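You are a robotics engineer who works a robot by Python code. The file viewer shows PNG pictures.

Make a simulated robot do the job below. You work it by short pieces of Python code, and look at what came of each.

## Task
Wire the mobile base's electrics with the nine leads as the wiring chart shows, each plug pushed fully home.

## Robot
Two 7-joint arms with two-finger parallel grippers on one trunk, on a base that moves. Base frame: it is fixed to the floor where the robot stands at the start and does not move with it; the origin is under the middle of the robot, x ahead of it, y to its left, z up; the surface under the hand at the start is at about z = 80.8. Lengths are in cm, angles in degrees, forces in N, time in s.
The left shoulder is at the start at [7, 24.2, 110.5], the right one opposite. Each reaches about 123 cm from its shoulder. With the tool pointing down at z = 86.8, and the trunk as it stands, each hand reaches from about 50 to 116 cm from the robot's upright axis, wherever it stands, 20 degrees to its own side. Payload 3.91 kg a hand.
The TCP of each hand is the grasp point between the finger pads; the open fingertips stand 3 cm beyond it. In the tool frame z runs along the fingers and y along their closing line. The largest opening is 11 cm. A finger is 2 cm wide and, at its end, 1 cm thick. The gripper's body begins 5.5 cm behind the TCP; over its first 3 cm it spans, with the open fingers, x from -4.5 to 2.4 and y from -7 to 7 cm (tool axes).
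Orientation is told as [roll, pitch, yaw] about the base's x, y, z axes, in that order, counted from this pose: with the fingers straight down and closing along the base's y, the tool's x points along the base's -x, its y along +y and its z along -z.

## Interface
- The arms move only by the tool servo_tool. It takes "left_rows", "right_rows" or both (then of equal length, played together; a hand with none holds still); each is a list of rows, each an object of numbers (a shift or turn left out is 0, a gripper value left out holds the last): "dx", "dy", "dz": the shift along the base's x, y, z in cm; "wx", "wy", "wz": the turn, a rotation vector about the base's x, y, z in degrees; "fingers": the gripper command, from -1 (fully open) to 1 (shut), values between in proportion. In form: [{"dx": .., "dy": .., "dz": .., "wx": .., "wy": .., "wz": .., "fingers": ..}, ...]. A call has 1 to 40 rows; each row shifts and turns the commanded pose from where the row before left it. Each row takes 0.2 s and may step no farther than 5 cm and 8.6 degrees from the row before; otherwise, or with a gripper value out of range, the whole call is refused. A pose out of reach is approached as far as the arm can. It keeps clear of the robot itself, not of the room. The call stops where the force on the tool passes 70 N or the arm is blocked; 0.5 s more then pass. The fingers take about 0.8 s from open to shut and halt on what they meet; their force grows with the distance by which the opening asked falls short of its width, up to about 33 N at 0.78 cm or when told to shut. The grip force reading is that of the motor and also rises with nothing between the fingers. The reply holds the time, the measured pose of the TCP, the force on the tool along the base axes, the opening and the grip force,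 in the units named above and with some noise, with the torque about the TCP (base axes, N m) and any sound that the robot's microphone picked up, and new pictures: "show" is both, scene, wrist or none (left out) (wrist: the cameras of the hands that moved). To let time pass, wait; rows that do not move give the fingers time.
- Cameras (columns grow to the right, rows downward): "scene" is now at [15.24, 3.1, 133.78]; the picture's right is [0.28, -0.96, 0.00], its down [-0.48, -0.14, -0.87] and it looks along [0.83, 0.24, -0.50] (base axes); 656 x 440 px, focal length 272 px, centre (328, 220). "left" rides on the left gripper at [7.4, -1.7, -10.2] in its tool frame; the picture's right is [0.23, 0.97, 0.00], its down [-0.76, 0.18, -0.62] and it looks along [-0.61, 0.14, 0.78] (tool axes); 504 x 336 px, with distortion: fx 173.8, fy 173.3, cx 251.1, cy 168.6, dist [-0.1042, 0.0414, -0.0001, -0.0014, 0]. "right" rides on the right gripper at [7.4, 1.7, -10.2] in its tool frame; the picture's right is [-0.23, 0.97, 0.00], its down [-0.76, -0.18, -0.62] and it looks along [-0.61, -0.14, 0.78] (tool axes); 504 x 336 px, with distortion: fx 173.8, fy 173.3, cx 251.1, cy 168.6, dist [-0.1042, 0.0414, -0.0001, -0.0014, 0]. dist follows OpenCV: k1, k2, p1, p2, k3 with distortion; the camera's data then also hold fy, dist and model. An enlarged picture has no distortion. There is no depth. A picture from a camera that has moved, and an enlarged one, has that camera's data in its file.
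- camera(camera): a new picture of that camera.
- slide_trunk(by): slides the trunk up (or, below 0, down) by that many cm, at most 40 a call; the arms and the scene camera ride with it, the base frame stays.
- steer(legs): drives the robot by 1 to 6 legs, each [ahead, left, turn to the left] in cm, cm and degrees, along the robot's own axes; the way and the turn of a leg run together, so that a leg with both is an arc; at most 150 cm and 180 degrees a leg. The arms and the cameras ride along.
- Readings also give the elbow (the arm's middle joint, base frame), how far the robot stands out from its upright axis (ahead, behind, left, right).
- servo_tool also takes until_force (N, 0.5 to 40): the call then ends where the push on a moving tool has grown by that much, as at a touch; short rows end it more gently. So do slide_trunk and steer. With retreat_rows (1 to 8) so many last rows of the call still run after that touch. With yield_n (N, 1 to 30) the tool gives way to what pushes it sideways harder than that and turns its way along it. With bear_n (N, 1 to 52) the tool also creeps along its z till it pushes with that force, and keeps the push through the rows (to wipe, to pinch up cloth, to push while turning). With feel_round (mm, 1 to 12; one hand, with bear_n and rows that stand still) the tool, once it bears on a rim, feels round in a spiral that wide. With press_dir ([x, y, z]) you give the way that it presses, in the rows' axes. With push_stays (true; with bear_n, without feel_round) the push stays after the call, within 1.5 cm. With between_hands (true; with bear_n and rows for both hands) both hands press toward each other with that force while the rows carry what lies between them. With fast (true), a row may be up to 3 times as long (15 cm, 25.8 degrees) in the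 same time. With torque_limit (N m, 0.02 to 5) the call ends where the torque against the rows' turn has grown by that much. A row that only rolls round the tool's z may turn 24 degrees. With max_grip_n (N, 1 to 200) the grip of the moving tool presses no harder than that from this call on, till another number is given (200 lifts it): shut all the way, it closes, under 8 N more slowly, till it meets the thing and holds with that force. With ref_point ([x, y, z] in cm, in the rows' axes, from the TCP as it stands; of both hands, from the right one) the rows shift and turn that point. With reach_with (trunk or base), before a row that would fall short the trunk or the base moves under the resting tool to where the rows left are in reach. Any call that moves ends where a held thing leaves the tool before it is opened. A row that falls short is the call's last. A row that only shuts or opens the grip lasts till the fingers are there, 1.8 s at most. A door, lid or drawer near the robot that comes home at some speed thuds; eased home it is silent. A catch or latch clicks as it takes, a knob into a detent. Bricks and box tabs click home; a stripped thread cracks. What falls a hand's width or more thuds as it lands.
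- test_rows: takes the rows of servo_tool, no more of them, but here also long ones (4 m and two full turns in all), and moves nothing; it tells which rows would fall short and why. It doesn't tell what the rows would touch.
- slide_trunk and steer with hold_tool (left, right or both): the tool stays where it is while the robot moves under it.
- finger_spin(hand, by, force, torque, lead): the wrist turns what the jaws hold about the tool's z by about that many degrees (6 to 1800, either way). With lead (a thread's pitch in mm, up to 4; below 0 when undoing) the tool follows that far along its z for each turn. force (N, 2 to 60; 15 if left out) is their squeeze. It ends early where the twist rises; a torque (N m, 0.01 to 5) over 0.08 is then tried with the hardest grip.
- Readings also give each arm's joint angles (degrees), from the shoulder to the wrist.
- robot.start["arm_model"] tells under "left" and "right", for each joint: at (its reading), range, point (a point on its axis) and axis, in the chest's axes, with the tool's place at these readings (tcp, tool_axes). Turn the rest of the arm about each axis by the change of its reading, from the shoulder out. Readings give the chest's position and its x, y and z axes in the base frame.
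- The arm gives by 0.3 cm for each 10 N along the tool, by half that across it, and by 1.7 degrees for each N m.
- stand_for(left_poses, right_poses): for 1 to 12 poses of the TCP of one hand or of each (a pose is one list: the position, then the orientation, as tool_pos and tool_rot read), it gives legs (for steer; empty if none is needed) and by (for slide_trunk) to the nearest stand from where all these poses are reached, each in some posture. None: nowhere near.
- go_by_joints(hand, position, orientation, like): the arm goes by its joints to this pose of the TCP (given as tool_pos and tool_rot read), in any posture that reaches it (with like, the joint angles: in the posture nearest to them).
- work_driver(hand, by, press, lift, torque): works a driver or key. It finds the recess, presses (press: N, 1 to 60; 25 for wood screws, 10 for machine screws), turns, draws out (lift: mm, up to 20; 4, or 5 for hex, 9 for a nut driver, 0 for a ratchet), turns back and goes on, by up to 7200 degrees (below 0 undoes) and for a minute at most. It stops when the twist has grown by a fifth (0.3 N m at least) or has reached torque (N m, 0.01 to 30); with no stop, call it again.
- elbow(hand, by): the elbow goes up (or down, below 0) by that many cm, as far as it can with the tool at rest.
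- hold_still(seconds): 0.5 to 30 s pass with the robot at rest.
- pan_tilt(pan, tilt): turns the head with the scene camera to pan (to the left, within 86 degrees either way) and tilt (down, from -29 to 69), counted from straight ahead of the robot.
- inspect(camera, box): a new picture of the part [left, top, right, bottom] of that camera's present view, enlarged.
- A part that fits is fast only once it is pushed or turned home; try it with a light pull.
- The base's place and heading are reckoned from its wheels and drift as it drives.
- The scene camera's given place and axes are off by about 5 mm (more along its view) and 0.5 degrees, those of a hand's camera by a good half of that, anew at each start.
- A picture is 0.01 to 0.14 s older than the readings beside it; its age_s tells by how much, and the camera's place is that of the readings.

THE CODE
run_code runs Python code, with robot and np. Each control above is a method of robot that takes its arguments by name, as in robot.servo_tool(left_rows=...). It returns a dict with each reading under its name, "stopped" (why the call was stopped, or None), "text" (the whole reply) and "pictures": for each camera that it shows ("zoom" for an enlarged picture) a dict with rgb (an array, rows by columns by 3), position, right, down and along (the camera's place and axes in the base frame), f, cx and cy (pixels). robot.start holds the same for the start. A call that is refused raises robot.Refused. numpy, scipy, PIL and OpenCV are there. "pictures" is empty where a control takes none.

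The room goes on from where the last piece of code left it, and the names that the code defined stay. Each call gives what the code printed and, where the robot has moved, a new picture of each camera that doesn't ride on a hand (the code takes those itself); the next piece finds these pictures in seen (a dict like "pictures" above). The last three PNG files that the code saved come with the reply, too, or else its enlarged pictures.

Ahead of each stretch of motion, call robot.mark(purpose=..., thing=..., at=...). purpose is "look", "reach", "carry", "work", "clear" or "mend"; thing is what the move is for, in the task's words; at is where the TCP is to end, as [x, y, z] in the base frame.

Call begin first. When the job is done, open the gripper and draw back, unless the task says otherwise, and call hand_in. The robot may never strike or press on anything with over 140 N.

Request:
begin()

```text
The code runs in /workdir/runs/start0.
clock: 0.0
left_tool_pos: [65.91, 59.39, 113.28]
left_tool_rot: [0.1, 0.2, 0.1]
left_force: [0.5, 0.3, 0.5]
left_ft_torque: [-0.01, -0.01, 0.01]
left_gripper_width: 10.98
left_gripper_force: 0.1
left_joint angles: [85.9, 76.2, -59.8, 102.3, 94.5, -115.4, 26.7]
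left_elbow: [23.24, 75.93, 111.16]
right_tool_pos: [74.01, 2.39, 106.77]
right_tool_rot: [-0.1, 0.2, 0.0]
right_force: [-0.4, 0.4, -0.8]
right_ft_torque: [0.01, 0.04, -0.01]
right_gripper_width: 11.01
right_gripper_force: 0.1
right_joint angles: [87.6, 23.6, -69.5, 99.9, -89.2, 109.4, -104.0]
right_elbow: [57.89, -42.59, 109.5]
trunk travel left (down, up): [-55.0, 39.0]
robot x, y, heading: [0.42, -0.06, 0.2]
stands out: [79.4, 27.0, 84.9, 51.0]
chest position: [1.08, 0.45, 110.34]
chest axes: [[1.0, 0.0, -0.0091], [0.0, 1.0, -0.0037], [0.0091, 0.0037, 1.0]]
head pan, tilt: [16.1, 29.2]
at 0 s; pictures: scene
```

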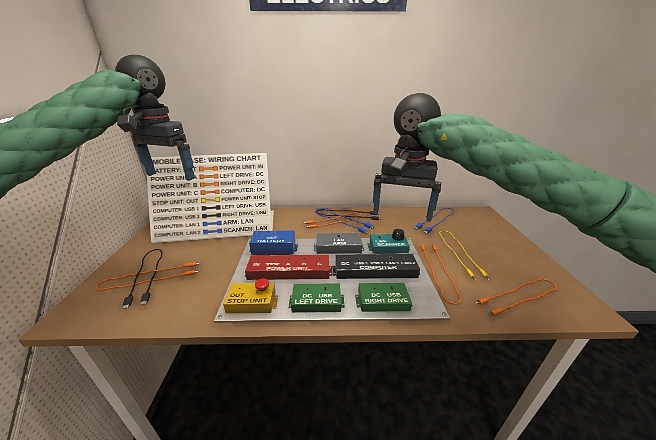

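```python
import json
from PIL import Image
print({k:v for k,v in robot.start.items() if k not in ('pictures','text')})
def save(p,name):
    Image.fromarray(np.asarray(p['rgb']).astype('uint8')).save(name)
r=robot.inspect(camera='scene',box=[140,145,290,245]); save(r['pictures']['zoom'],'a.png')
print({k:(v if k!='rgb' else v.shape) for k,v in r['pictures']['zoom'].items()})
r=robot.inspect(camera='scene',box=[205,215,335,325]); save(r['pictures']['zoom'],'b.png')
r=robot.inspect(camera='scene',box=[320,215,460,325]); save(r['pictures']['zoom'],'c.png')
```

```text
{'stopped': None, 'clock': 0.0, 'left_tool_pos': [65.91, 59.39, 113.28], 'left_tool_rot': [0.1, 0.2, 0.1], 'left_force': [0.5, 0.3, 0.5], 'left_ft_torque': [-0.01, -0.01, 0.01], 'left_gripper_width': 10.98, 'left_gripper_force': 0.1, 'left_joint angles': [85.9, 76.2, -59.8, 102.3, 94.5, -115.4, 26.7], 'left_elbow': [23.24, 75.93, 111.16], 'right_tool_pos': [74.01, 2.39, 106.77], 'right_tool_rot': [-0.1, 0.2, 0.0], 'right_force': [-0.4, 0.4, -0.8], 'right_ft_torque': [0.01, 0.04, -0.01], 'right_gripper_width': 11.01, 'right_gripper_force': 0.1, 'right_joint angles': [87.6, 23.6, -69.5, 99.9, -89.2, 109.4, -104.0], 'right_elbow': [57.89, -42.59, 109.5], 'trunk travel left (down, up)': [-55.0, 39.0], 'robot x, y, heading': [0.42, -0.06, 0.2], 'stands out': [79.4, 27.0, 84.9, 51.0], 'chest position': [1.08, 0.45, 110.34], 'chest axes': [[1.0, 0.0, -0.0091], [0.0, 1.0, -0.0037], [0.0091, 0.0037, 1.0]], 'head pan, tilt': [16.1, 29.2], 'arm_model': {'left': {'at': [85.87, 76.21, -59.83, 102.3, 94.47, -115.41, 26.74], 'range': [[-66.0, 170.0], [-23.0, 147.0], [-147.0, 147.0], [2.0, 144.0], [-164.0, 164.0], [-115.0, 115.0], [-172.0, 172.0]], 'point': [[5.99, 15.17, 0.19], [5.99, 23.84, 0.22], [9.85, 39.59, 0.03], [22.08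, 75.59, 1.27], [36.39, 72.4, 8.61], [63.52, 58.49, 23.54], [63.61, 58.53, 18.04]], 'axis': [[0.0, -1.0, -0.0037], [0.063, -0.0037, 0.998], [-0.2378, -0.9712, 0.0114], [0.4326, -0.1164, -0.894], [-0.799, 0.4098, -0.44], [-0.45, -0.8929, -0.0144], [-0.0173, -0.0074, 0.9998]], 'slides': [False, False, False, False, False, False, False], 'tcp': [63.85, 58.63, 4.55], 'tool_axes': [[-0.9999, 0.0003, -0.0173], [0.0001, 1.0, 0.0074], [0.0173, 0.0074, -0.9998]]}, 'right': {'at': [87.63, 23.63, -69.49, 99.95, -89.2, 109.39, -104.01], 'range': [[-66.0, 170.0], [-23.0, 147.0], [-147.0, 147.0], [2.0, 144.0], [-164.0, 164.0], [-115.0, 115.0], [-172.0, 172.0]], 'point': [[5.99, -16.0, 0.07], [5.99, -24.66, 0.04], [20.85, -31.16, -0.47], [56.95, -43.15, -0.37], [64.1, -29.48, 5.19], [71.65, 1.51, 16.78], [71.75, 1.55, 11.28]], 'axis': [[0.0, -1.0, -0.0037], [-0.0323, 0.0037, -0.9995], [0.9157, -0.4008, -0.031], [-0.1102, -0.3245, 0.9395], [0.2225, 0.9132, 0.3415], [-0.9701, 0.2421, -0.0153], [0.0173, 0.0062, -0.9998]], 'slides': [False, False, False, False, False, False, False], 'tcp': [71.98, 1.63, -2.22], 'tool_axes': [[-0.9999, 0.0001, -0.0173], [0.0, 1.0, 0.0062], [0.0173, 0.0062, -0.9998]]}}}
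{'position': array([ 15.24,   3.1 , 133.78]), 'right': array([ 0.277 , -0.9609,  0.0011]), 'down': array([-0.4764, -0.1383, -0.8683]), 'along': array([ 0.8344,  0.24  , -0.4961]), 'f': 1187.9, 'cx': 822.2, 'cy': 329.3, 'age_s': 0.041, 'rgb': (440, 656, 3)}
at 0 s; pictures: a.png, b.png, c.png
```

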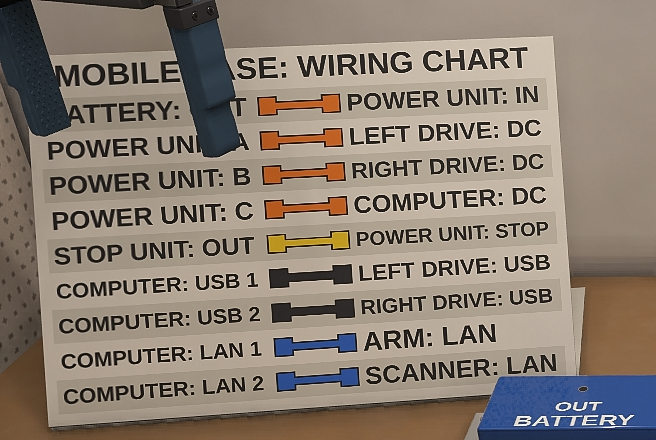

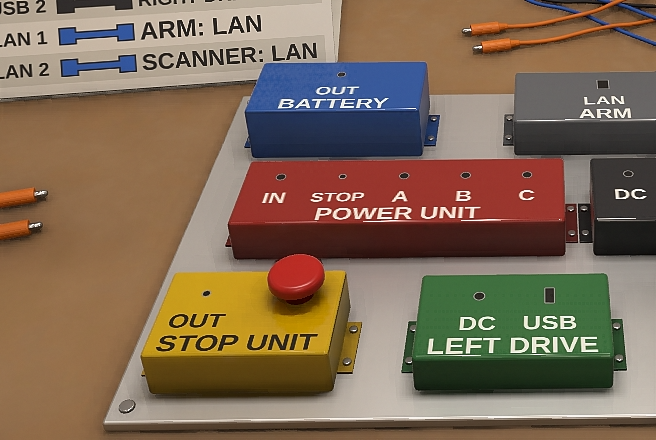

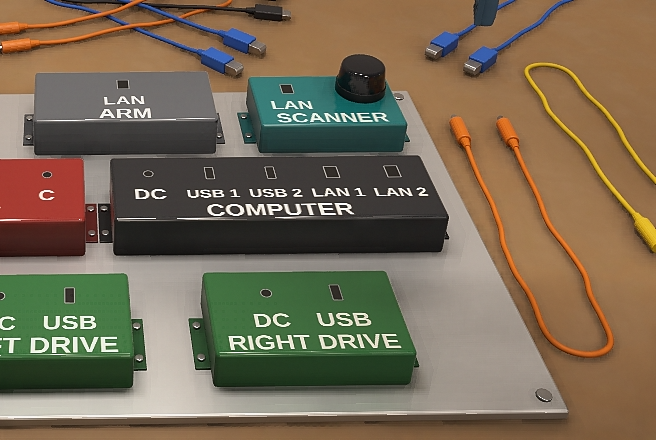

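```python
r=robot.inspect(camera='scene',box=[85,235,215,320]); save(r['pictures']['zoom'],'a.png')
r=robot.inspect(camera='scene',box=[295,185,405,255]); save(r['pictures']['zoom'],'b.png')
r=robot.inspect(camera='scene',box=[400,195,570,320]); save(r['pictures']['zoom'],'c.png')
```

```text
at 0 s; pictures: a.png, b.png, c.png
```

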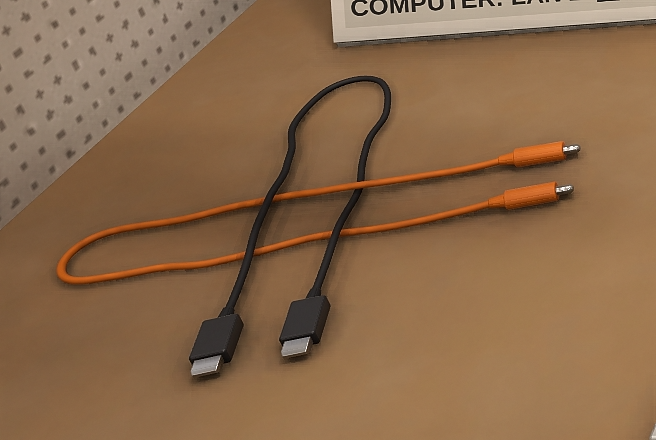

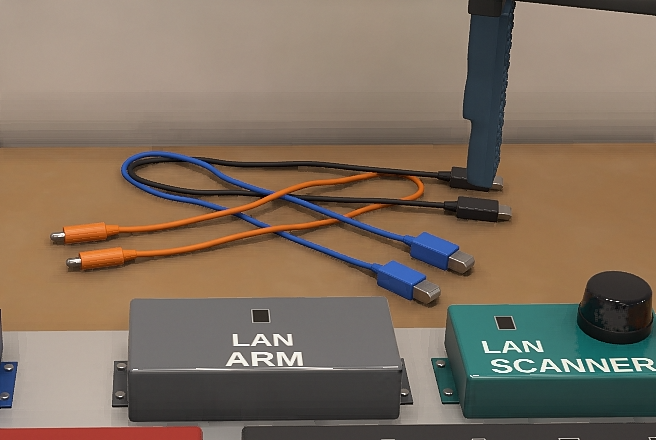

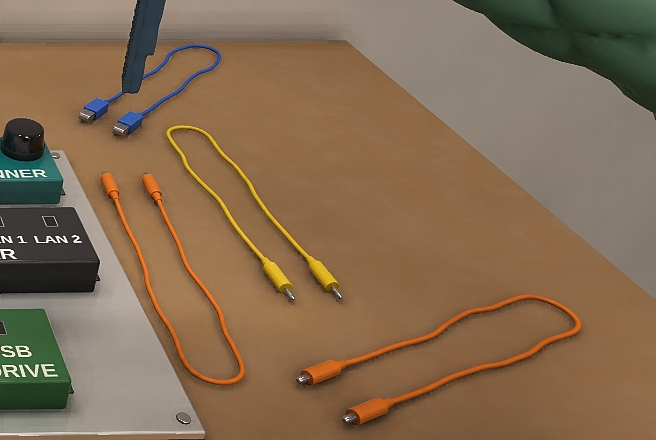

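```python
for c,n in (('left','a.png'),('right','b.png')):
    r=robot.camera(camera=c); p=r['pictures'][c]; save(p,n)
    print({k:(v if k!='rgb' else v.shape) for k,v in p.items()})
print(robot.start['text'])
```

```text
{'position': array([ 58.6 ,  57.82, 123.64]), 'right': array([-2.277e-01,  9.737e-01, -7.000e-04]), 'down': array([0.762 , 0.1786, 0.6225]), 'along': array([ 0.6062,  0.1411, -0.7826]), 'f': 173.8, 'cx': 251.1, 'cy': 168.6, 'fy': 173.3, 'dist': array([-1.042e-01,  4.140e-02, -1.000e-04, -1.400e-03,  0.000e+00]), 'model': 'radial', 'age_s': 0.028, 'rgb': (336, 504, 3)}
{'position': array([ 66.69,   4.15, 117.06]), 'right': array([ 2.262e-01,  9.741e-01, -6.000e-04]), 'down': array([ 0.7624, -0.1767,  0.6225]), 'along': array([ 0.6063, -0.1413, -0.7826]), 'f': 173.8, 'cx': 251.1, 'cy': 168.6, 'fy': 173.3, 'dist': array([-1.042e-01,  4.140e-02, -1.000e-04, -1.400e-03,  0.000e+00]), 'model': 'radial', 'age_s': 0.034, 'rgb': (336, 504, 3)}
clock: 0.0
left_tool_pos: [65.91, 59.39, 113.28]
left_tool_rot: [0.1, 0.2, 0.1]
left_force: [0.5, 0.3, 0.5]
left_ft_torque: [-0.01, -0.01, 0.01]
left_gripper_width: 10.98
left_gripper_force: 0.1
left_joint angles: [85.9, 76.2, -59.8, 102.3, 94.5, -115.4, 26.7]
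left_elbow: [23.24, 75.93, 111.16]
right_tool_pos: [74.01, 2.39, 106.77]
right_tool_rot: [-0.1, 0.2, 0.0]
right_force: [-0.4, 0.4, -0.8]
right_ft_torque: [0.01, 0.04, -0.01]
right_gripper_width: 11.01
right_gripper_force: 0.1
right_joint angles: [87.6, 23.6, -69.5, 99.9, -89.2, 109.4, -104.0]
right_elbow: [57.89, -42.59, 109.5]
trunk travel left (down, up): [-55.0, 39.0]
robot x, y, heading: [0.42, -0.06, 0.2]
stands out: [79.4, 27.0, 84.9, 51.0]
chest position: [1.08, 0.45, 110.34]
chest axes: [[1.0, 0.0, -0.0091], [0.0, 1.0, -0.0037], [0.0091, 0.0037, 1.0]]
head pan, tilt: [16.1, 29.2]
at 0 s; pictures: a.png, b.png
```

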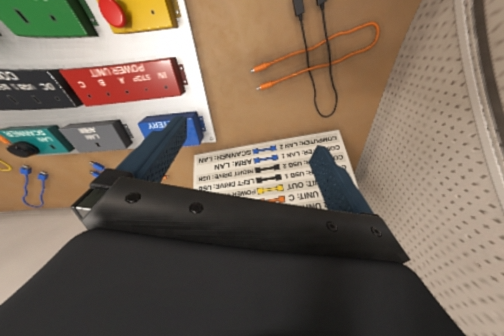

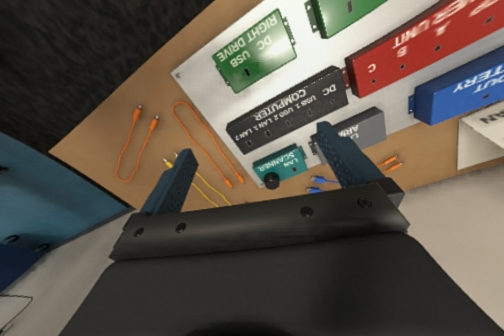

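```python
import time, cv2, os
print(os.getcwd())
from scipy.spatial.transform import Rotation as Rot
np.set_printoptions(precision=2,suppress=True,linewidth=160)
def ray(p,u,v):
    x=(u-p['cx'])/p['f']; y=(v-p['cy'])/p.get('fy',p['f'])
    if p.get('dist') is not None and np.any(p['dist']):
        K=np.array([[p['f'],0,p['cx']],[0,p.get('fy',p['f']),p['cy']],[0,0,1.]])
        x,y=cv2.undistortPointsIter(np.array([[[u,v]]],float),K,np.array(p['dist']),None,None,(3,50,1e-9))[0,0]
    d=np.array(p['along'])+x*np.array(p['right'])+y*np.array(p['down'])
    return np.array(p['position'],float),d/np.linalg.norm(d)
def onz(p,u,v,z):
    o,d=ray(p,u,v); return o+d*(z-o[2])/d[2]
def proj(p,P):
    P=np.asarray(P,float); q=P-np.array(p['position'])
    z=q@np.array(p['along']); x=q@np.array(p['right'])/z; y=q@np.array(p['down'])/z
    if p.get('dist') is not None and np.any(p['dist']):
        k1,k2,p1,p2,k3=p['dist']; r2=x*x+y*y; s=1+k1*r2+k2*r2*r2+k3*r2**3
        x,y=x*s+2*p1*x*y+p2*(r2+2*x*x), y*s+p1*(r2+2*y*y)+2*p2*x*y
    return np.stack([p['cx']+p['f']*x,p['cy']+p.get('fy',p['f'])*y],-1)
def tri(rays):
    A=np.zeros((3,3));b=np.zeros(3)
    for o,d in rays:
        M=np.eye(3)-np.outer(d,d);A+=M;b+=M@o
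    P=np.linalg.solve(A,b)
    return P,[float(np.linalg.norm(np.cross(P-o,d))) for o,d in rays]
def zoom(cam,box):
    return robot.inspect(camera=cam,box=[float(b) for b in box])['pictures']['zoom']
S0=robot.camera(camera='scene')['pictures']['scene']
for n,(u,v) in dict(tFL=(19,340),tFR=(637,332),tBR=(490,207),bFL=(214,320),bFR=(451,319)).items():
    print(n,onz(S0,u,v,80.8))
# tiles
tiles=[]
for v0 in (190,250):
    for u0 in range(70,570,95):
        tiles.append(zoom('scene',[u0,v0,u0+110,v0+74]))
print([t['f'] for t in tiles], tiles[0]['rgb'].shape)
```

```text
/workdir/runs/start0
tFL [33.81 79.6  80.8 ]
tFR [ 74.44 -53.44  80.8 ]
tBR [134.58 -35.01  80.8 ]
bFL [50.47 41.55 80.8 ]
bFR [ 66.53 -12.92  80.8 ]
[1615.1, 1615.1, 1615.1, 1615.1, 1615.1, 1615.1, 1615.1, 1615.1, 1615.1, 1615.1, 1615.1, 1615.1] (440, 656, 3)
at 0 s; pictures: 020_zoom.png, 021_zoom.png, 022_zoom.png
```

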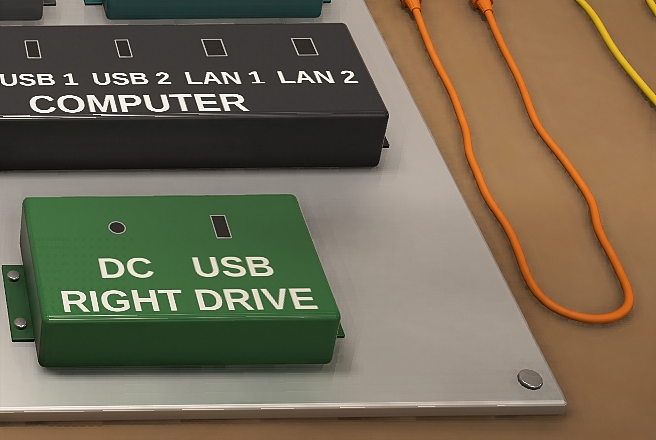

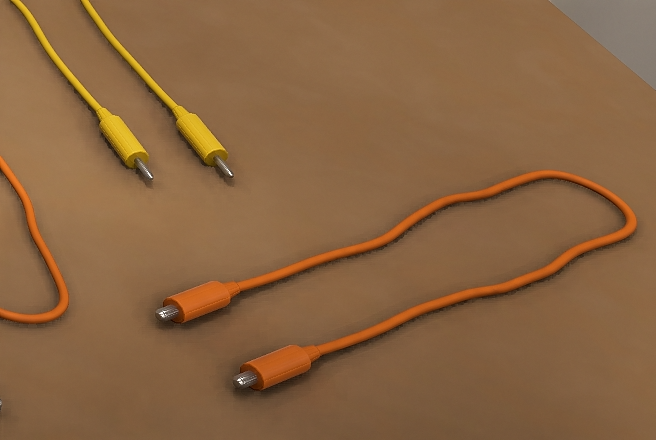

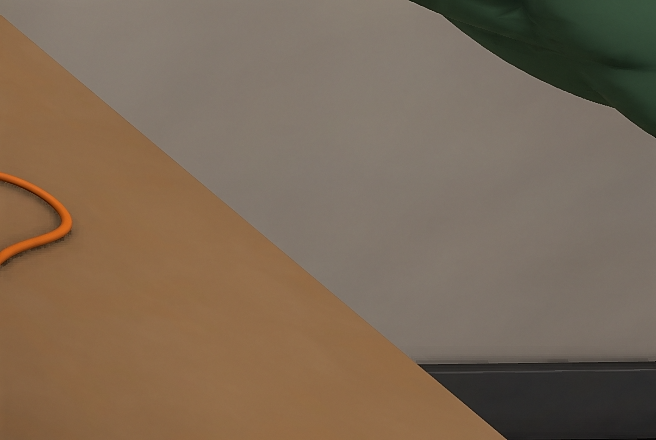

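```python
psi=np.radians(16.7)
Ea=np.array([np.cos(psi),np.sin(psi),0]);El=np.array([-np.sin(psi),np.cos(psi),0]);Ez=np.array([0,0,1.])
RT=np.stack([Ea,El,Ez],1)
def T2B(a,l,z): return a*Ea+l*El+z*Ez
def B2T(P): return RT.T@np.asarray(P,float)
def ortho(pics,a0,a1,l0,l1,z,s,grid=5):
    W=int((l1-l0)*s);H=int((a1-a0)*s)
    L,A=np.meshgrid(l1-(np.arange(W)+.5)/s,a1-(np.arange(H)+.5)/s)
    P=A[...,None]*Ea+L[...,None]*El+z*Ez
    out=np.zeros((H,W,3),np.uint8)
    for p in pics:
        uv=proj(p,P).astype(np.float32);h,w=p['rgb'].shape[:2]
        m=(uv[...,0]>=0)&(uv[...,0]<w-1)&(uv[...,1]>=0)&(uv[...,1]<h-1)&((P-p['position'])@p['along']>0)
        im=cv2.remap(np.asarray(p['rgb']).astype(np.uint8),uv[...,0],uv[...,1],cv2.INTER_CUBIC)
        out[m]=im[m]
    if grid:
        ov=out.copy()
        for a in np.arange(np.ceil(a0/grid)*grid,a1,grid):
            y=int((a1-a)*s);cv2.line(ov,(0,y),(W,y),(255,255,255),1)
        for l in np.arange(np.ceil(l0/grid)*grid,l1,grid):
            x=int((l1-l)*s);cv2.line(ov,(x,0),(x,H),(255,255,255),1)
        out=cv2.addWeighted(out,.75,ov,.25,0)
        for a in np.arange(np.ceil(a0/grid)*grid,a1,grid):
            cv2.putText(out,'%g'%a,(2,int((a1-a)*s)-2),0,.4,(255,255,0),1)
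        for l in np.arange(np.ceil(l0/grid)*grid,l1,grid):
            cv2.putText(out,'%g'%l,(int((l1-l)*s)+2,12),0,.4,(255,255,0),1)
    return out
def sv(im,n): Image.fromarray(im).save(n)
sv(ortho([S0]+tiles,52,122,-76,70,81.3,11),'a.png')
```

```text
at 0 s; pictures: a.png
```

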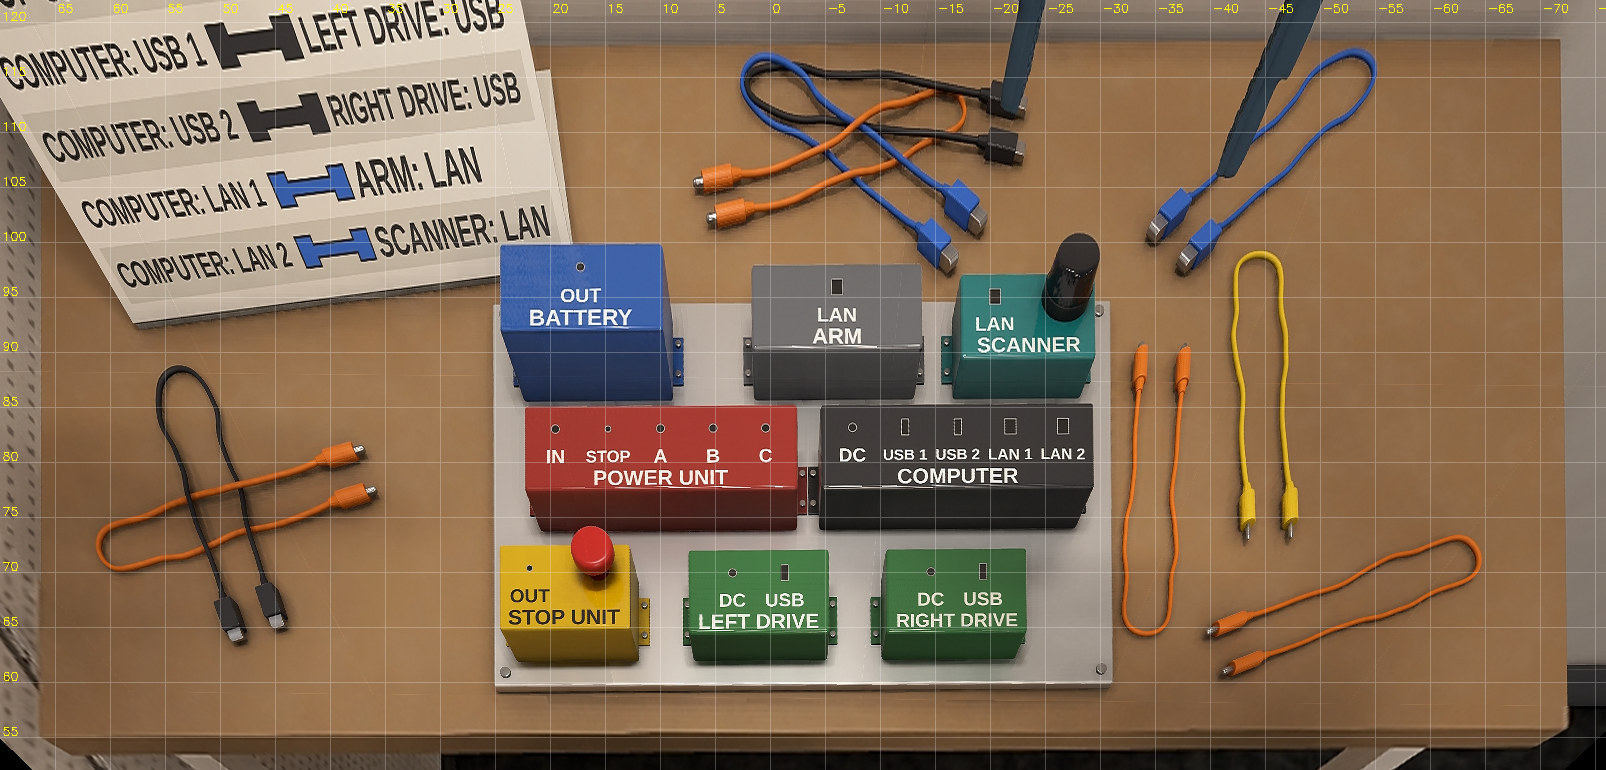

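```python
C0={c:robot.camera(camera=c)['pictures'][c] for c in ('left','right')}
def zat(cam,P,w=None,full=None):
    full=full or robot.camera(camera=cam)['pictures'][cam]
    H,W=full['rgb'].shape[:2]
    w=w or W/6; h=w*H/W
    u,v=proj(full,P)
    u0=np.clip(u-w/2,0,W-w);v0=np.clip(v-h/2,0,H-h)
    return zoom(cam,[u0,v0,u0+w,v0+h])
def up(p,k=2): return cv2.resize(np.asarray(p['rgb']).astype(np.uint8),None,fx=k,fy=k,interpolation=cv2.INTER_CUBIC)
z1=zat('right',T2B(78,-18,84.5),full=C0['right']);print(z1['f'],z1['rgb'].shape,z1['cx'],z1['cy'])
z2=zat('right',T2B(66,-16,84.5),full=C0['right'])
z3=zat('left',T2B(66,47,81.5),full=C0['left'])
z4=zat('left',T2B(79,38,81.5),full=C0['left'])
sv(np.vstack([np.hstack([up(z1,1.5),up(z2,1.5)]),np.hstack([up(z3,1.5),up(z4,1.5)])]),'a.png')
s1=zat('scene',T2B(66,47,81.5),w=50,full=S0);s2=zat('scene',T2B(101,-36,81.5),w=50,full=S0)
s3=zat('scene',T2B(78,-20,84.5),w=50,full=S0);s4=zat('scene',T2B(102,-16,81.5),w=50,full=S0)
sv(np.vstack([np.hstack([up(s1,1),up(s2,1)]),np.hstack([up(s3,1),up(s4,1)])]),'b.png')
```

```text
977.6 (332, 504, 3) 130.7 475.7
at 0 s; pictures: a.png, b.png
```

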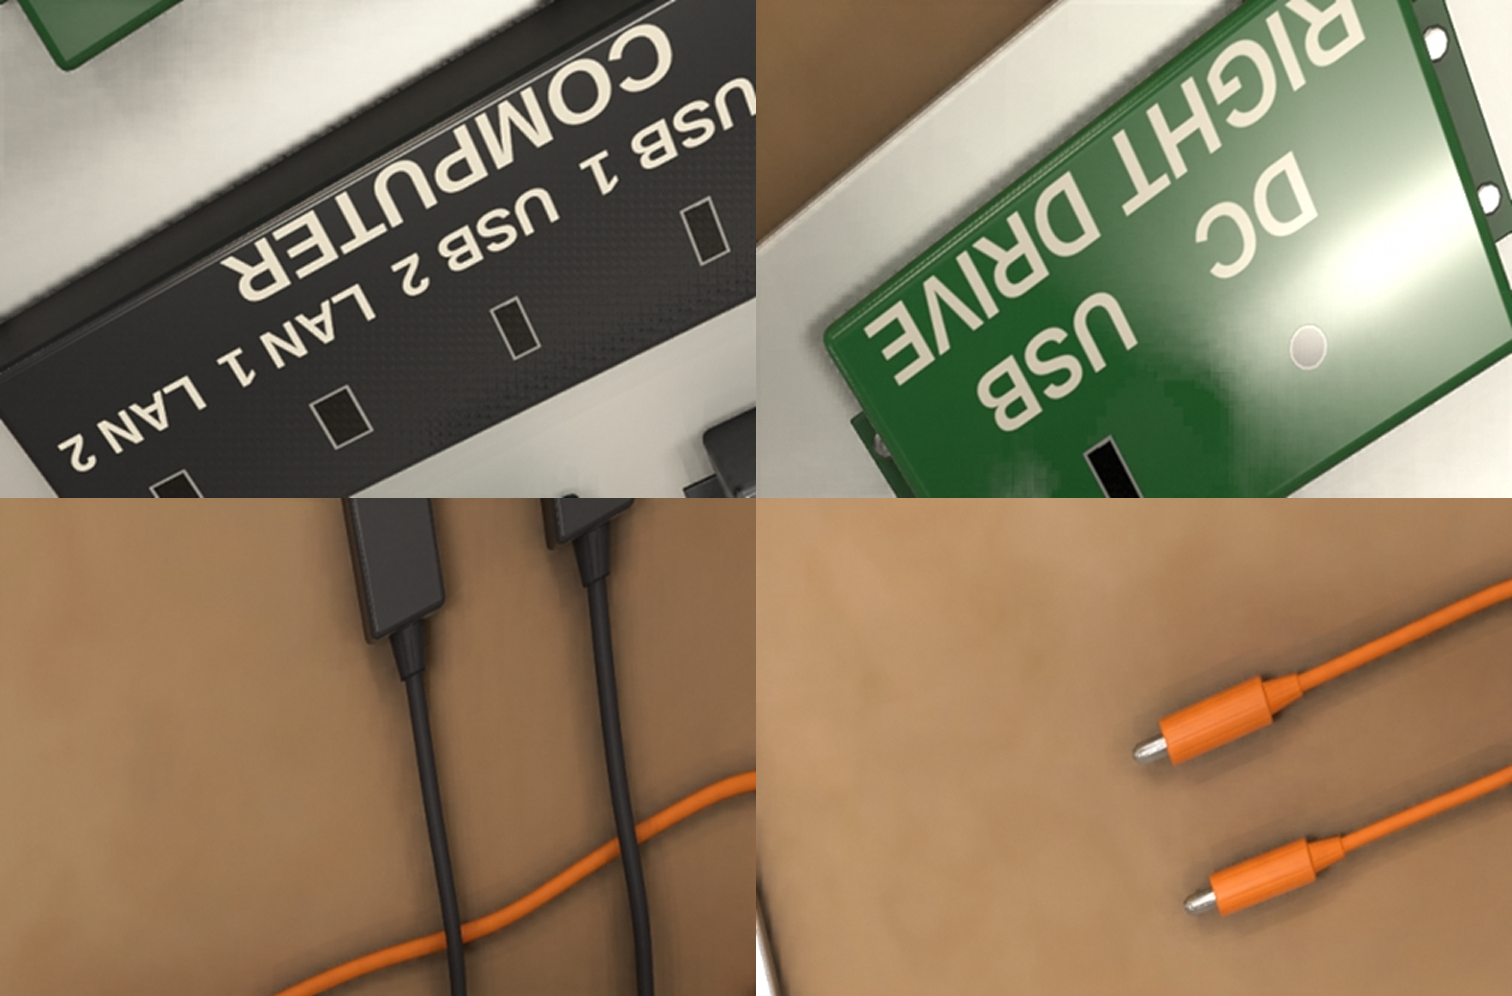

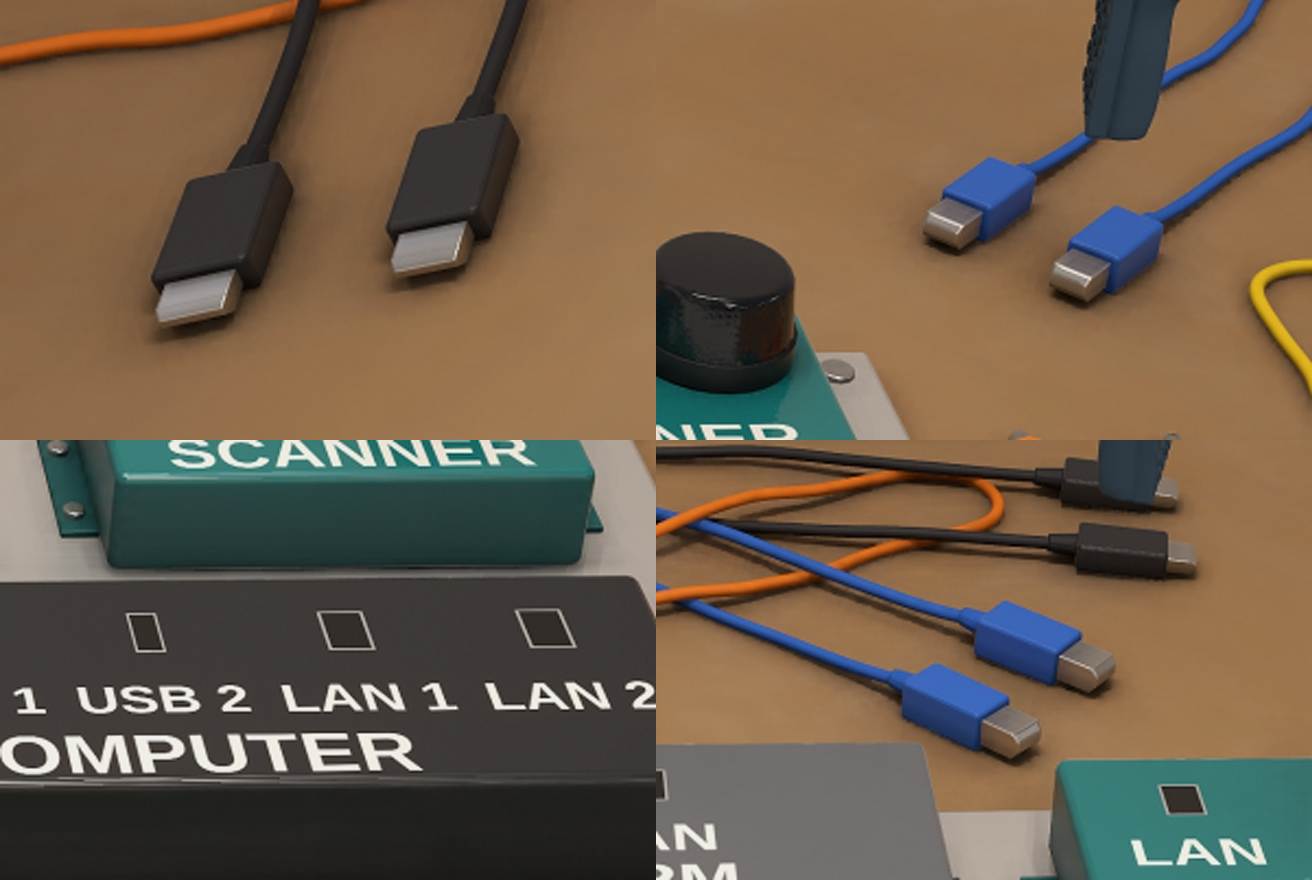

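```python
g1=zoom('scene',[100,45,250,195]);g2=zoom('scene',[350,85,490,230])
g3=zoom('scene',[360,165,460,232]);g4=zoom('scene',[115,115,225,189])
def pad(im,h,w):
    o=np.zeros((h,w,3),np.uint8);o[:min(h,im.shape[0]),:min(w,im.shape[1])]=im[:h,:w];return o
def grid(ims,nc=2):
    ims=[np.asarray(i['rgb'] if isinstance(i,dict) else i).astype(np.uint8) for i in ims]
    h=max(i.shape[0] for i in ims);w=max(i.shape[1] for i in ims)
    ims=[pad(i,h,w) for i in ims]
    while len(ims)%nc: ims.append(np.zeros((h,w,3),np.uint8))
    return np.vstack([np.hstack(ims[i:i+nc]) for i in range(0,len(ims),nc)])
sv(grid([g1,g2,g3,g4]),'a.png')
s1=zat('scene',T2B(75,50,81.2),w=45,full=S0);s2=zat('scene',T2B(111,-5,81.2),w=45,full=S0)
s3=zat('scene',T2B(111,-13,81.2),w=45,full=S0);s4=zat('left',T2B(75,50,81.2),full=C0['left'])
sv(grid([s1,s2,s3,up(s4,1.3)]),'b.png')
```

```text
at 0 s; pictures: a.png, b.png
```

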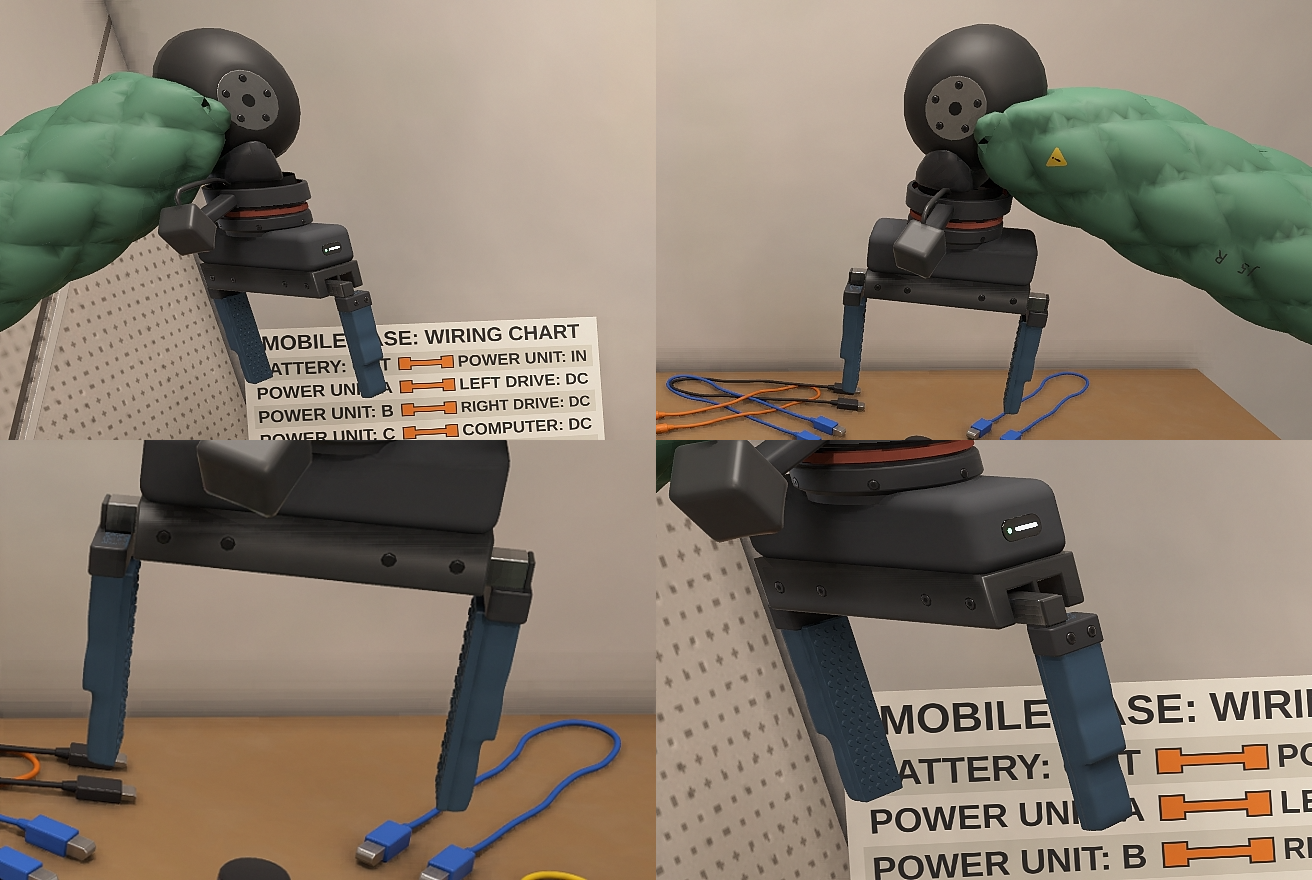

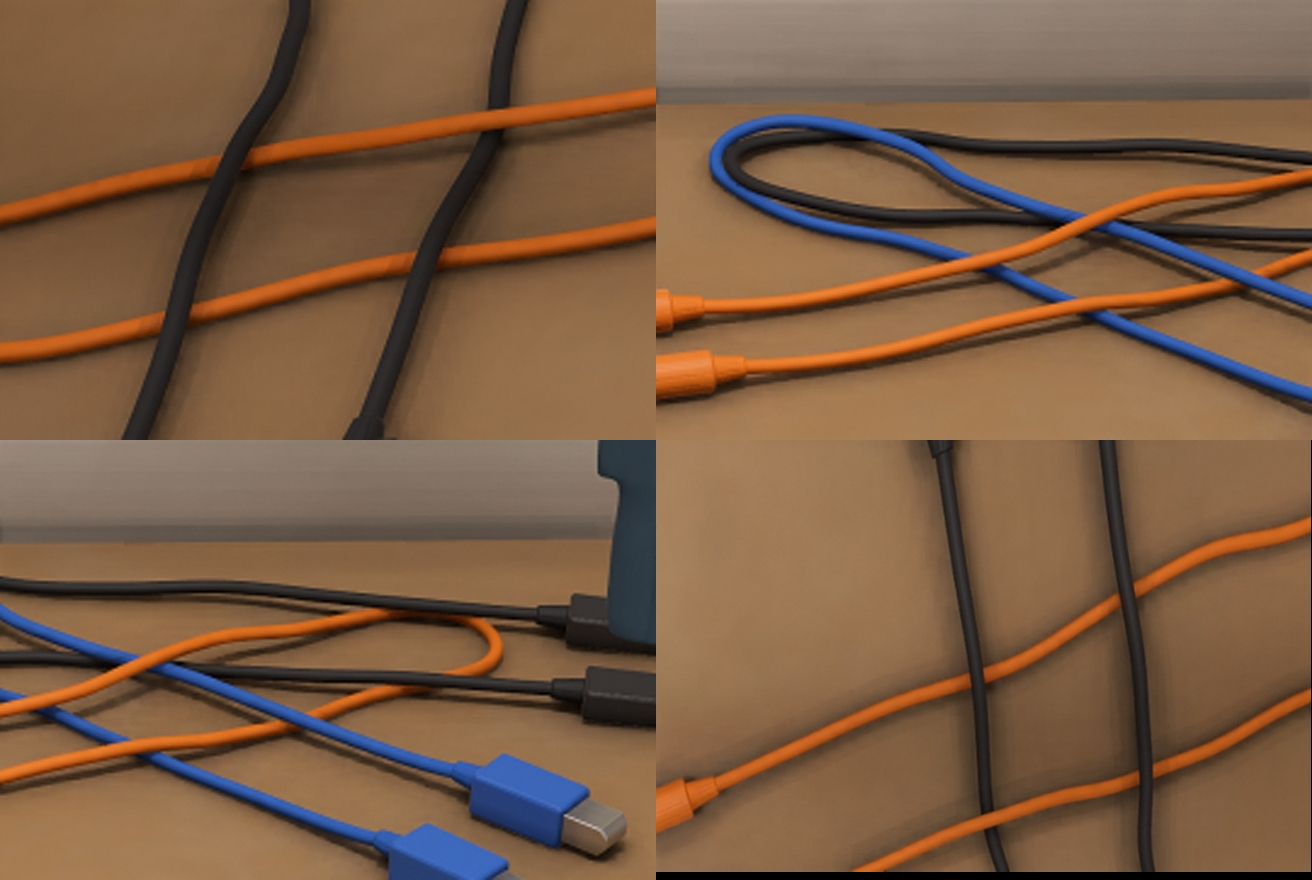

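```python
def crop(p,P,w=120,k=4):
    u,v=proj(p,P);im=np.asarray(p['rgb']).astype(np.uint8)
    M=np.array([[k,0,-k*u+w*k/2],[0,k,-k*v+w*k/2]],float)
    return cv2.warpAffine(im,M,(w*k,w*k),flags=cv2.INTER_CUBIC)
P=T2B(77.7,49.2,81.2)
s1=zat('scene',P,full=S0);s4=zat('left',P,full=C0['left'])
P2=T2B(111,-7,81.5)
s2=zat('scene',P2,full=S0)
sv(grid([crop(s1,P,120,5),crop(s4,P,150,4),crop(s2,P2,120,5),crop(s2,T2B(112,-15,81.2),120,5)]),'a.png')
```

```text
at 0 s; pictures: a.png
```

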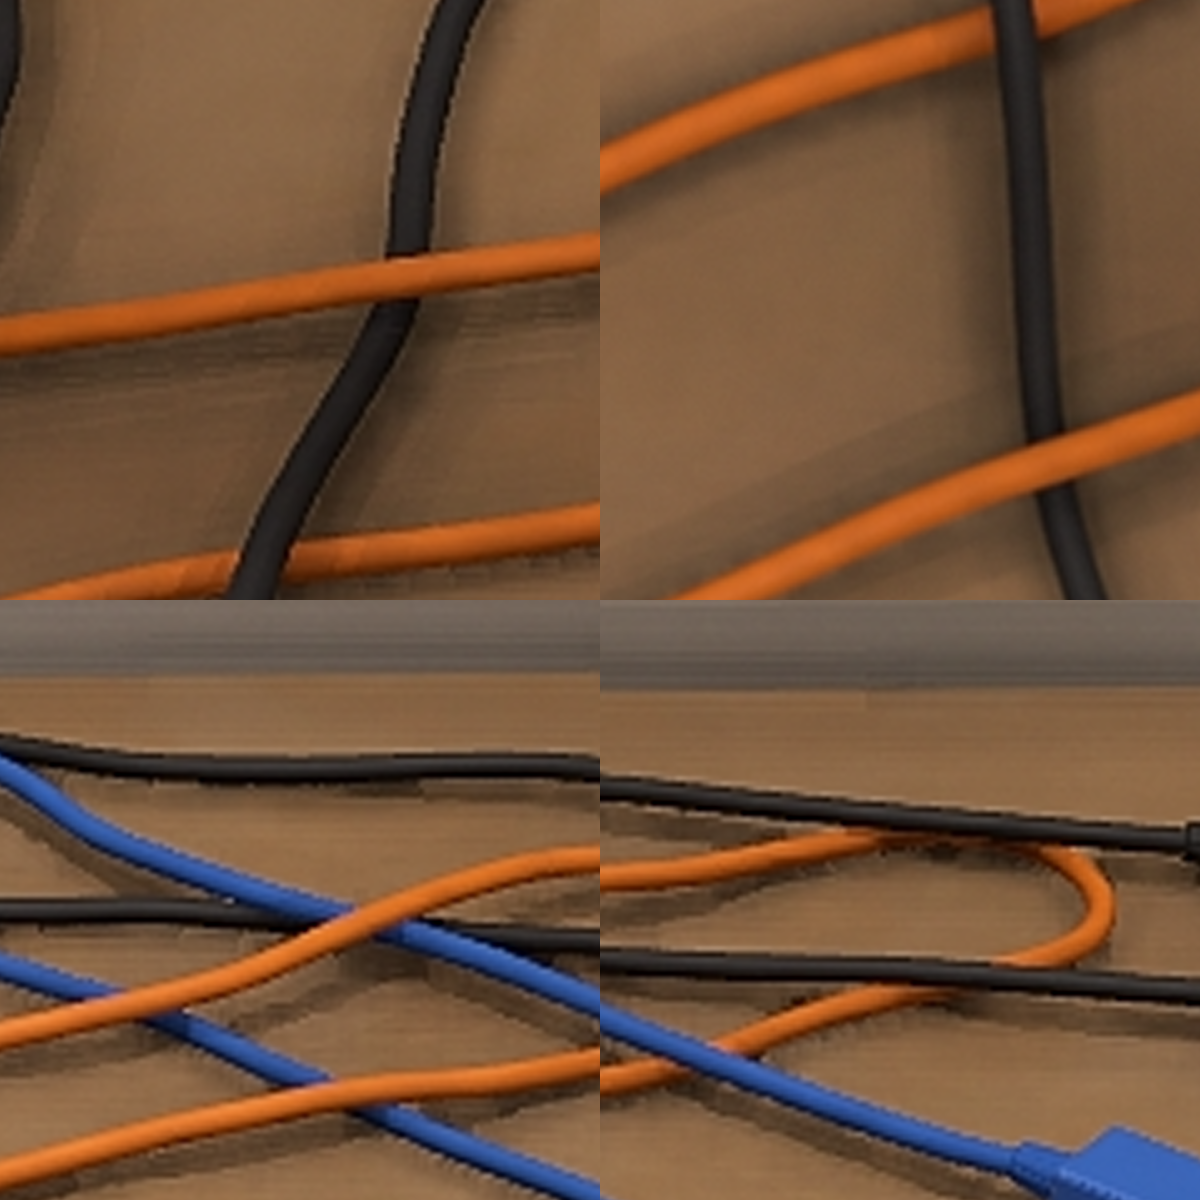

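```python
SOCK0=dict(BAT=(97.8,17.3),ARM=(96,-6),SCAN=(95.1,-20.4),IN=(83,19.6),STOP=(83,14.8),A=(83.1,10),B=(83.1,5.2),C=(83.1,.4),CDC=(83.2,-7.5),U1=(83.2,-12.3),U2=(83.2,-17.1),L1=(83.3,-21.8),L2=(83.3,-26.6),SO=(70.4,21.9),LDC=(70,3.4),LU=(70,-1.3),RDC=(70.1,-14.6),RU=(70.1,-19.3))
def reproj(Pz,z):
    o=S0['position'];d=Pz-o;return o+d*(z-o[2])/d[2]
SK={k:reproj(T2B(a,l,81.3),85.) for k,(a,l) in SOCK0.items()}
# ortho mosaics from hand cameras at z=85
rt=[zoom('right',[u,v,u+90,v+60]) for v in range(0,200,52) for u in range(160,500,82) if u+90<=504]
lt=[zoom('left',[u,v,u+90,v+60]) for v in range(0,160,52) for u in range(0,200,82)]
ims=[ortho(t,56,98,-34,28,85.,12) for t in (tiles,rt,lt)]
sv(grid(ims),'a.png')
```

```text
at 0 s; pictures: a.png
```

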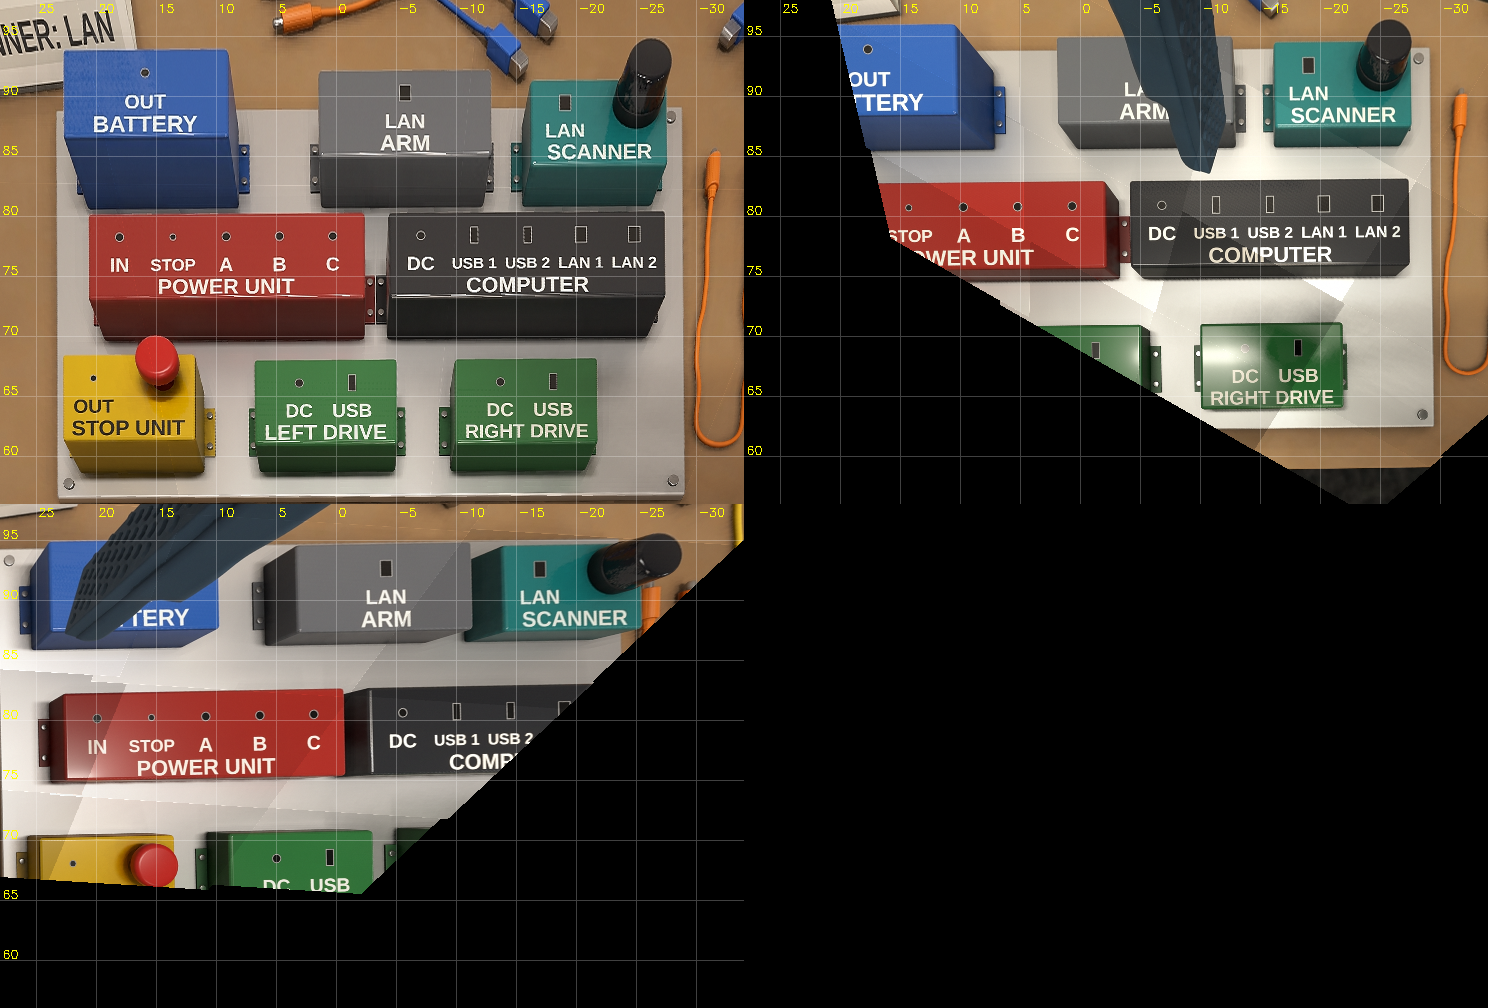

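```python
def opx(x,y,a1=98,l1=28,s=12,z=85.): return T2B(a1-y/s,l1-x/s,z)
def rr(p,P):
    o=np.array(p['position']);d=P-o;return o,d/np.linalg.norm(d)
obs=dict(C=[(332.5,236),(1072-744,206),(314,714-504)],A=[(226,236.5),(963-744,207),(205.5,716.5-504)],CDC=[(420.5,235.5),(1162-744,205.5),(403,712.5-504)],
 SCAN=[(565,102.5),(1308-744,65.5),(539.5,569.5-504)],LU=[(352,382),(1096-744,350),(330,857.5-504)],L2=[(634,234),(1377.5-744,203),None],RU=[(553,381.5),(1298-744,348),None],
 BAT=[(145,72.5),(868-744,49),None],ARM=[(405,92.5),None,(386,568.5-504)],SO=[(93.5,378),None,(73,863.5-504)],screwFR=[(673,480.5),(1422.5-744,414),None],screwBR=[(671,116),(1418.5-744,58),None],O3tip=[(715,150),(1461-744,90),None],
 dome=[(651,57),(1387-744,42),(660,553-504)],estop=[(157,356),None,(154,865-504)])
for k,v in obs.items():
    rays=[rr(p,opx(*q)) for p,q in zip((S0,C0['right'],C0['left']),v) if q]
    P,e=tri(rays);print(k,B2T(P),np.round(e,2), B2T(tri(rays[1:])[0]) if len(rays)==3 else '')
```

```text
C [80.84  0.7  83.73] [0.64 0.7  0.11] [80.9   1.02 84.29]
A [80.68  9.93 83.79] [0.66 0.75 0.16] [80.74 10.26 84.32]
CDC [80.97 -6.95 83.64] [0.6  0.65 0.15] [81.01 -6.61 84.23]
SCAN [ 93.6  -19.65  82.94] [0.66 0.69 0.17] [ 93.44 -19.11  83.66]
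LU [68.55 -1.04 83.28] [0.5  0.62 0.21] [68.69 -0.76 83.78]
L2 [ 82.65 -26.06  81.78] [0.3 0.3] 
RU [ 69.27 -18.75  82.12] [0.32 0.32] 
BAT [92.71 16.34 85.35] [0.78 0.78] 
ARM [93.44 -6.01 83.13] [0.17 0.17] 
SO [67.97 21.05 83.42] [0.21 0.21] 
screwFR [ 63.18 -31.22  78.96] [0.15 0.15] 
screwBR [100.05 -31.79  77.13] [0.37 0.37] 
O3tip [ 96.9  -36.21  76.98] [0.29 0.29] 
dome [ 93.61 -25.89  85.38] [0.64 0.64 0.24] [ 93.38 -25.19  86.12]
estop [68.04 15.02 85.08] [0.21 0.21]
at 0 s; pictures: none, as the robot has not moved
```

```python
from scipy.optimize import least_squares
AM=robot.start['arm_model']
class Arm:
    def __init__(s,m):
        s.q0=np.array(m['at']);s.rng=np.array(m['range']);s.p=np.array(m['point']);s.ax=np.array(m['axis']);s.ax/=np.linalg.norm(s.ax,axis=1)[:,None]
        s.tcp=np.array(m['tcp']);s.R=Rot.from_matrix(np.array(m['tool_axes']).T).as_matrix()
    def fk(s,q,full=False):
        R=np.eye(3);t=np.zeros(3);pts=[];axs=[]
        for i in range(7):
            pts.append(R@s.p[i]+t);axs.append(R@s.ax[i])
            Ri=cv2.Rodrigues(s.ax[i]*np.radians(q[i]-s.q0[i]))[0]
            t=R@(s.p[i]-Ri@s.p[i])+t;R=R@Ri
        if full: return R@s.tcp+t,R@s.R,np.array(pts),np.array(axs)
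        return R@s.tcp+t,R@s.R
    def ik(s,P,R,q,it=60,marg=2):
        q=np.array(q,float);lo=s.rng[:,0]+marg;hi=s.rng[:,1]-marg
        for k in range(it):
            p,Rc,pts,axs=s.fk(q,True)
            e=np.r_[P-p,20*cv2.Rodrigues(R@Rc.T)[0].ravel()]
            if np.linalg.norm(e)<.02: break
            J=np.vstack([np.cross(axs,p-pts).T,20*axs.T])
            w=np.ones(7)
            for _ in range(3):
                Jw=J*w;dq=w*(Jw.T@np.linalg.solve(Jw@Jw.T+1.*np.eye(6),e));dq=np.degrees(dq)
                b=((q<=lo)&(dq<0))|((q>=hi)&(dq>0))
                if not b.any():break
                w[b]=0
            m=np.abs(dq).max()
            if m>15:dq*=15/m
            q=np.clip(q+dq,lo,hi)
        return q,np.linalg.norm(e)
ARM={h:Arm(AM[h]) for h in ('left','right')}
for h in ARM:
    a=ARM[h];p,R,pts,axs=a.fk(np.zeros(7),True);print(h,p,'\n',R,'\n',pts,'\n',axs)
print([ (t['position'],t['along']) for t in lt[:4]])
def azv(az): return np.array([np.cos(np.radians(az)),np.sin(np.radians(az)),0])
def Rpick(az,th):
    t=azv(az);c,s=np.cos(np.radians(th)),np.sin(np.radians(th))
    z=c*t-s*Ez;x=s*t+c*Ez;return np.stack([x,np.cross(z,x),z],1)
def Rins(az,th):
    h=azv(az);c,s=np.cos(np.radians(th)),np.sin(np.radians(th))
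    z=-s*h-c*Ez;x=c*h-s*Ez;return np.stack([x,np.cross(z,x),z],1)
```

```text
left [   7.1    24.31 -122.76] 
 [[-1.    0.    0.01]
 [ 0.    1.    0.  ]
 [-0.01  0.   -1.  ]] 
 [[   5.99   15.17    0.19]
 [   5.99   23.84    0.22]
 [   6.13   23.9   -15.99]
 [  10.19   24.05  -53.82]
 [   6.62   24.11  -69.82]
 [   6.92   24.24 -103.77]
 [   6.97   24.26 -109.27]] 
 [[ 0.   -1.   -0.  ]
 [ 1.   -0.    0.01]
 [-0.01 -0.    1.  ]
 [-0.   -1.   -0.  ]
 [-0.01 -0.    1.  ]
 [-0.   -1.   -0.  ]
 [-0.01 -0.    1.  ]]
right [   7.1   -24.21 -122.95] 
 [[-1.    0.    0.01]
 [ 0.    1.    0.  ]
 [-0.01  0.   -1.  ]] 
 [[   5.99  -16.      0.07]
 [   5.99  -24.66    0.04]
 [   6.13  -24.6   -16.19]
 [  10.2   -24.47  -54.01]
 [   6.63  -24.41  -70.02]
 [   6.94  -24.28 -103.95]
 [   6.98  -24.26 -109.45]] 
 [[ 0.   -1.   -0.  ]
 [-1.    0.   -0.01]
 [ 0.01  0.   -1.  ]
 [-0.   -1.   -0.  ]
 [ 0.01  0.   -1.  ]
 [-0.   -1.   -0.  ]
 [ 0.01  0.   -1.  ]]
[(array([ 58.6 ,  57.82, 123.64]), array([ 0.61,  0.14, -0.78])), (array([ 58.6 ,  57.82, 123.64]), array([ 0.61,  0.14, -0.78])), (array([ 58.6 ,  57.82, 123.64]), array([ 0.61,  0.14, -0.78])), (array([ 58.6 ,  57.82, 123.64]), array([ 0.61,  0.14, -0.78]))]
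at 0 s; pictures: none, as the robot has not moved
```

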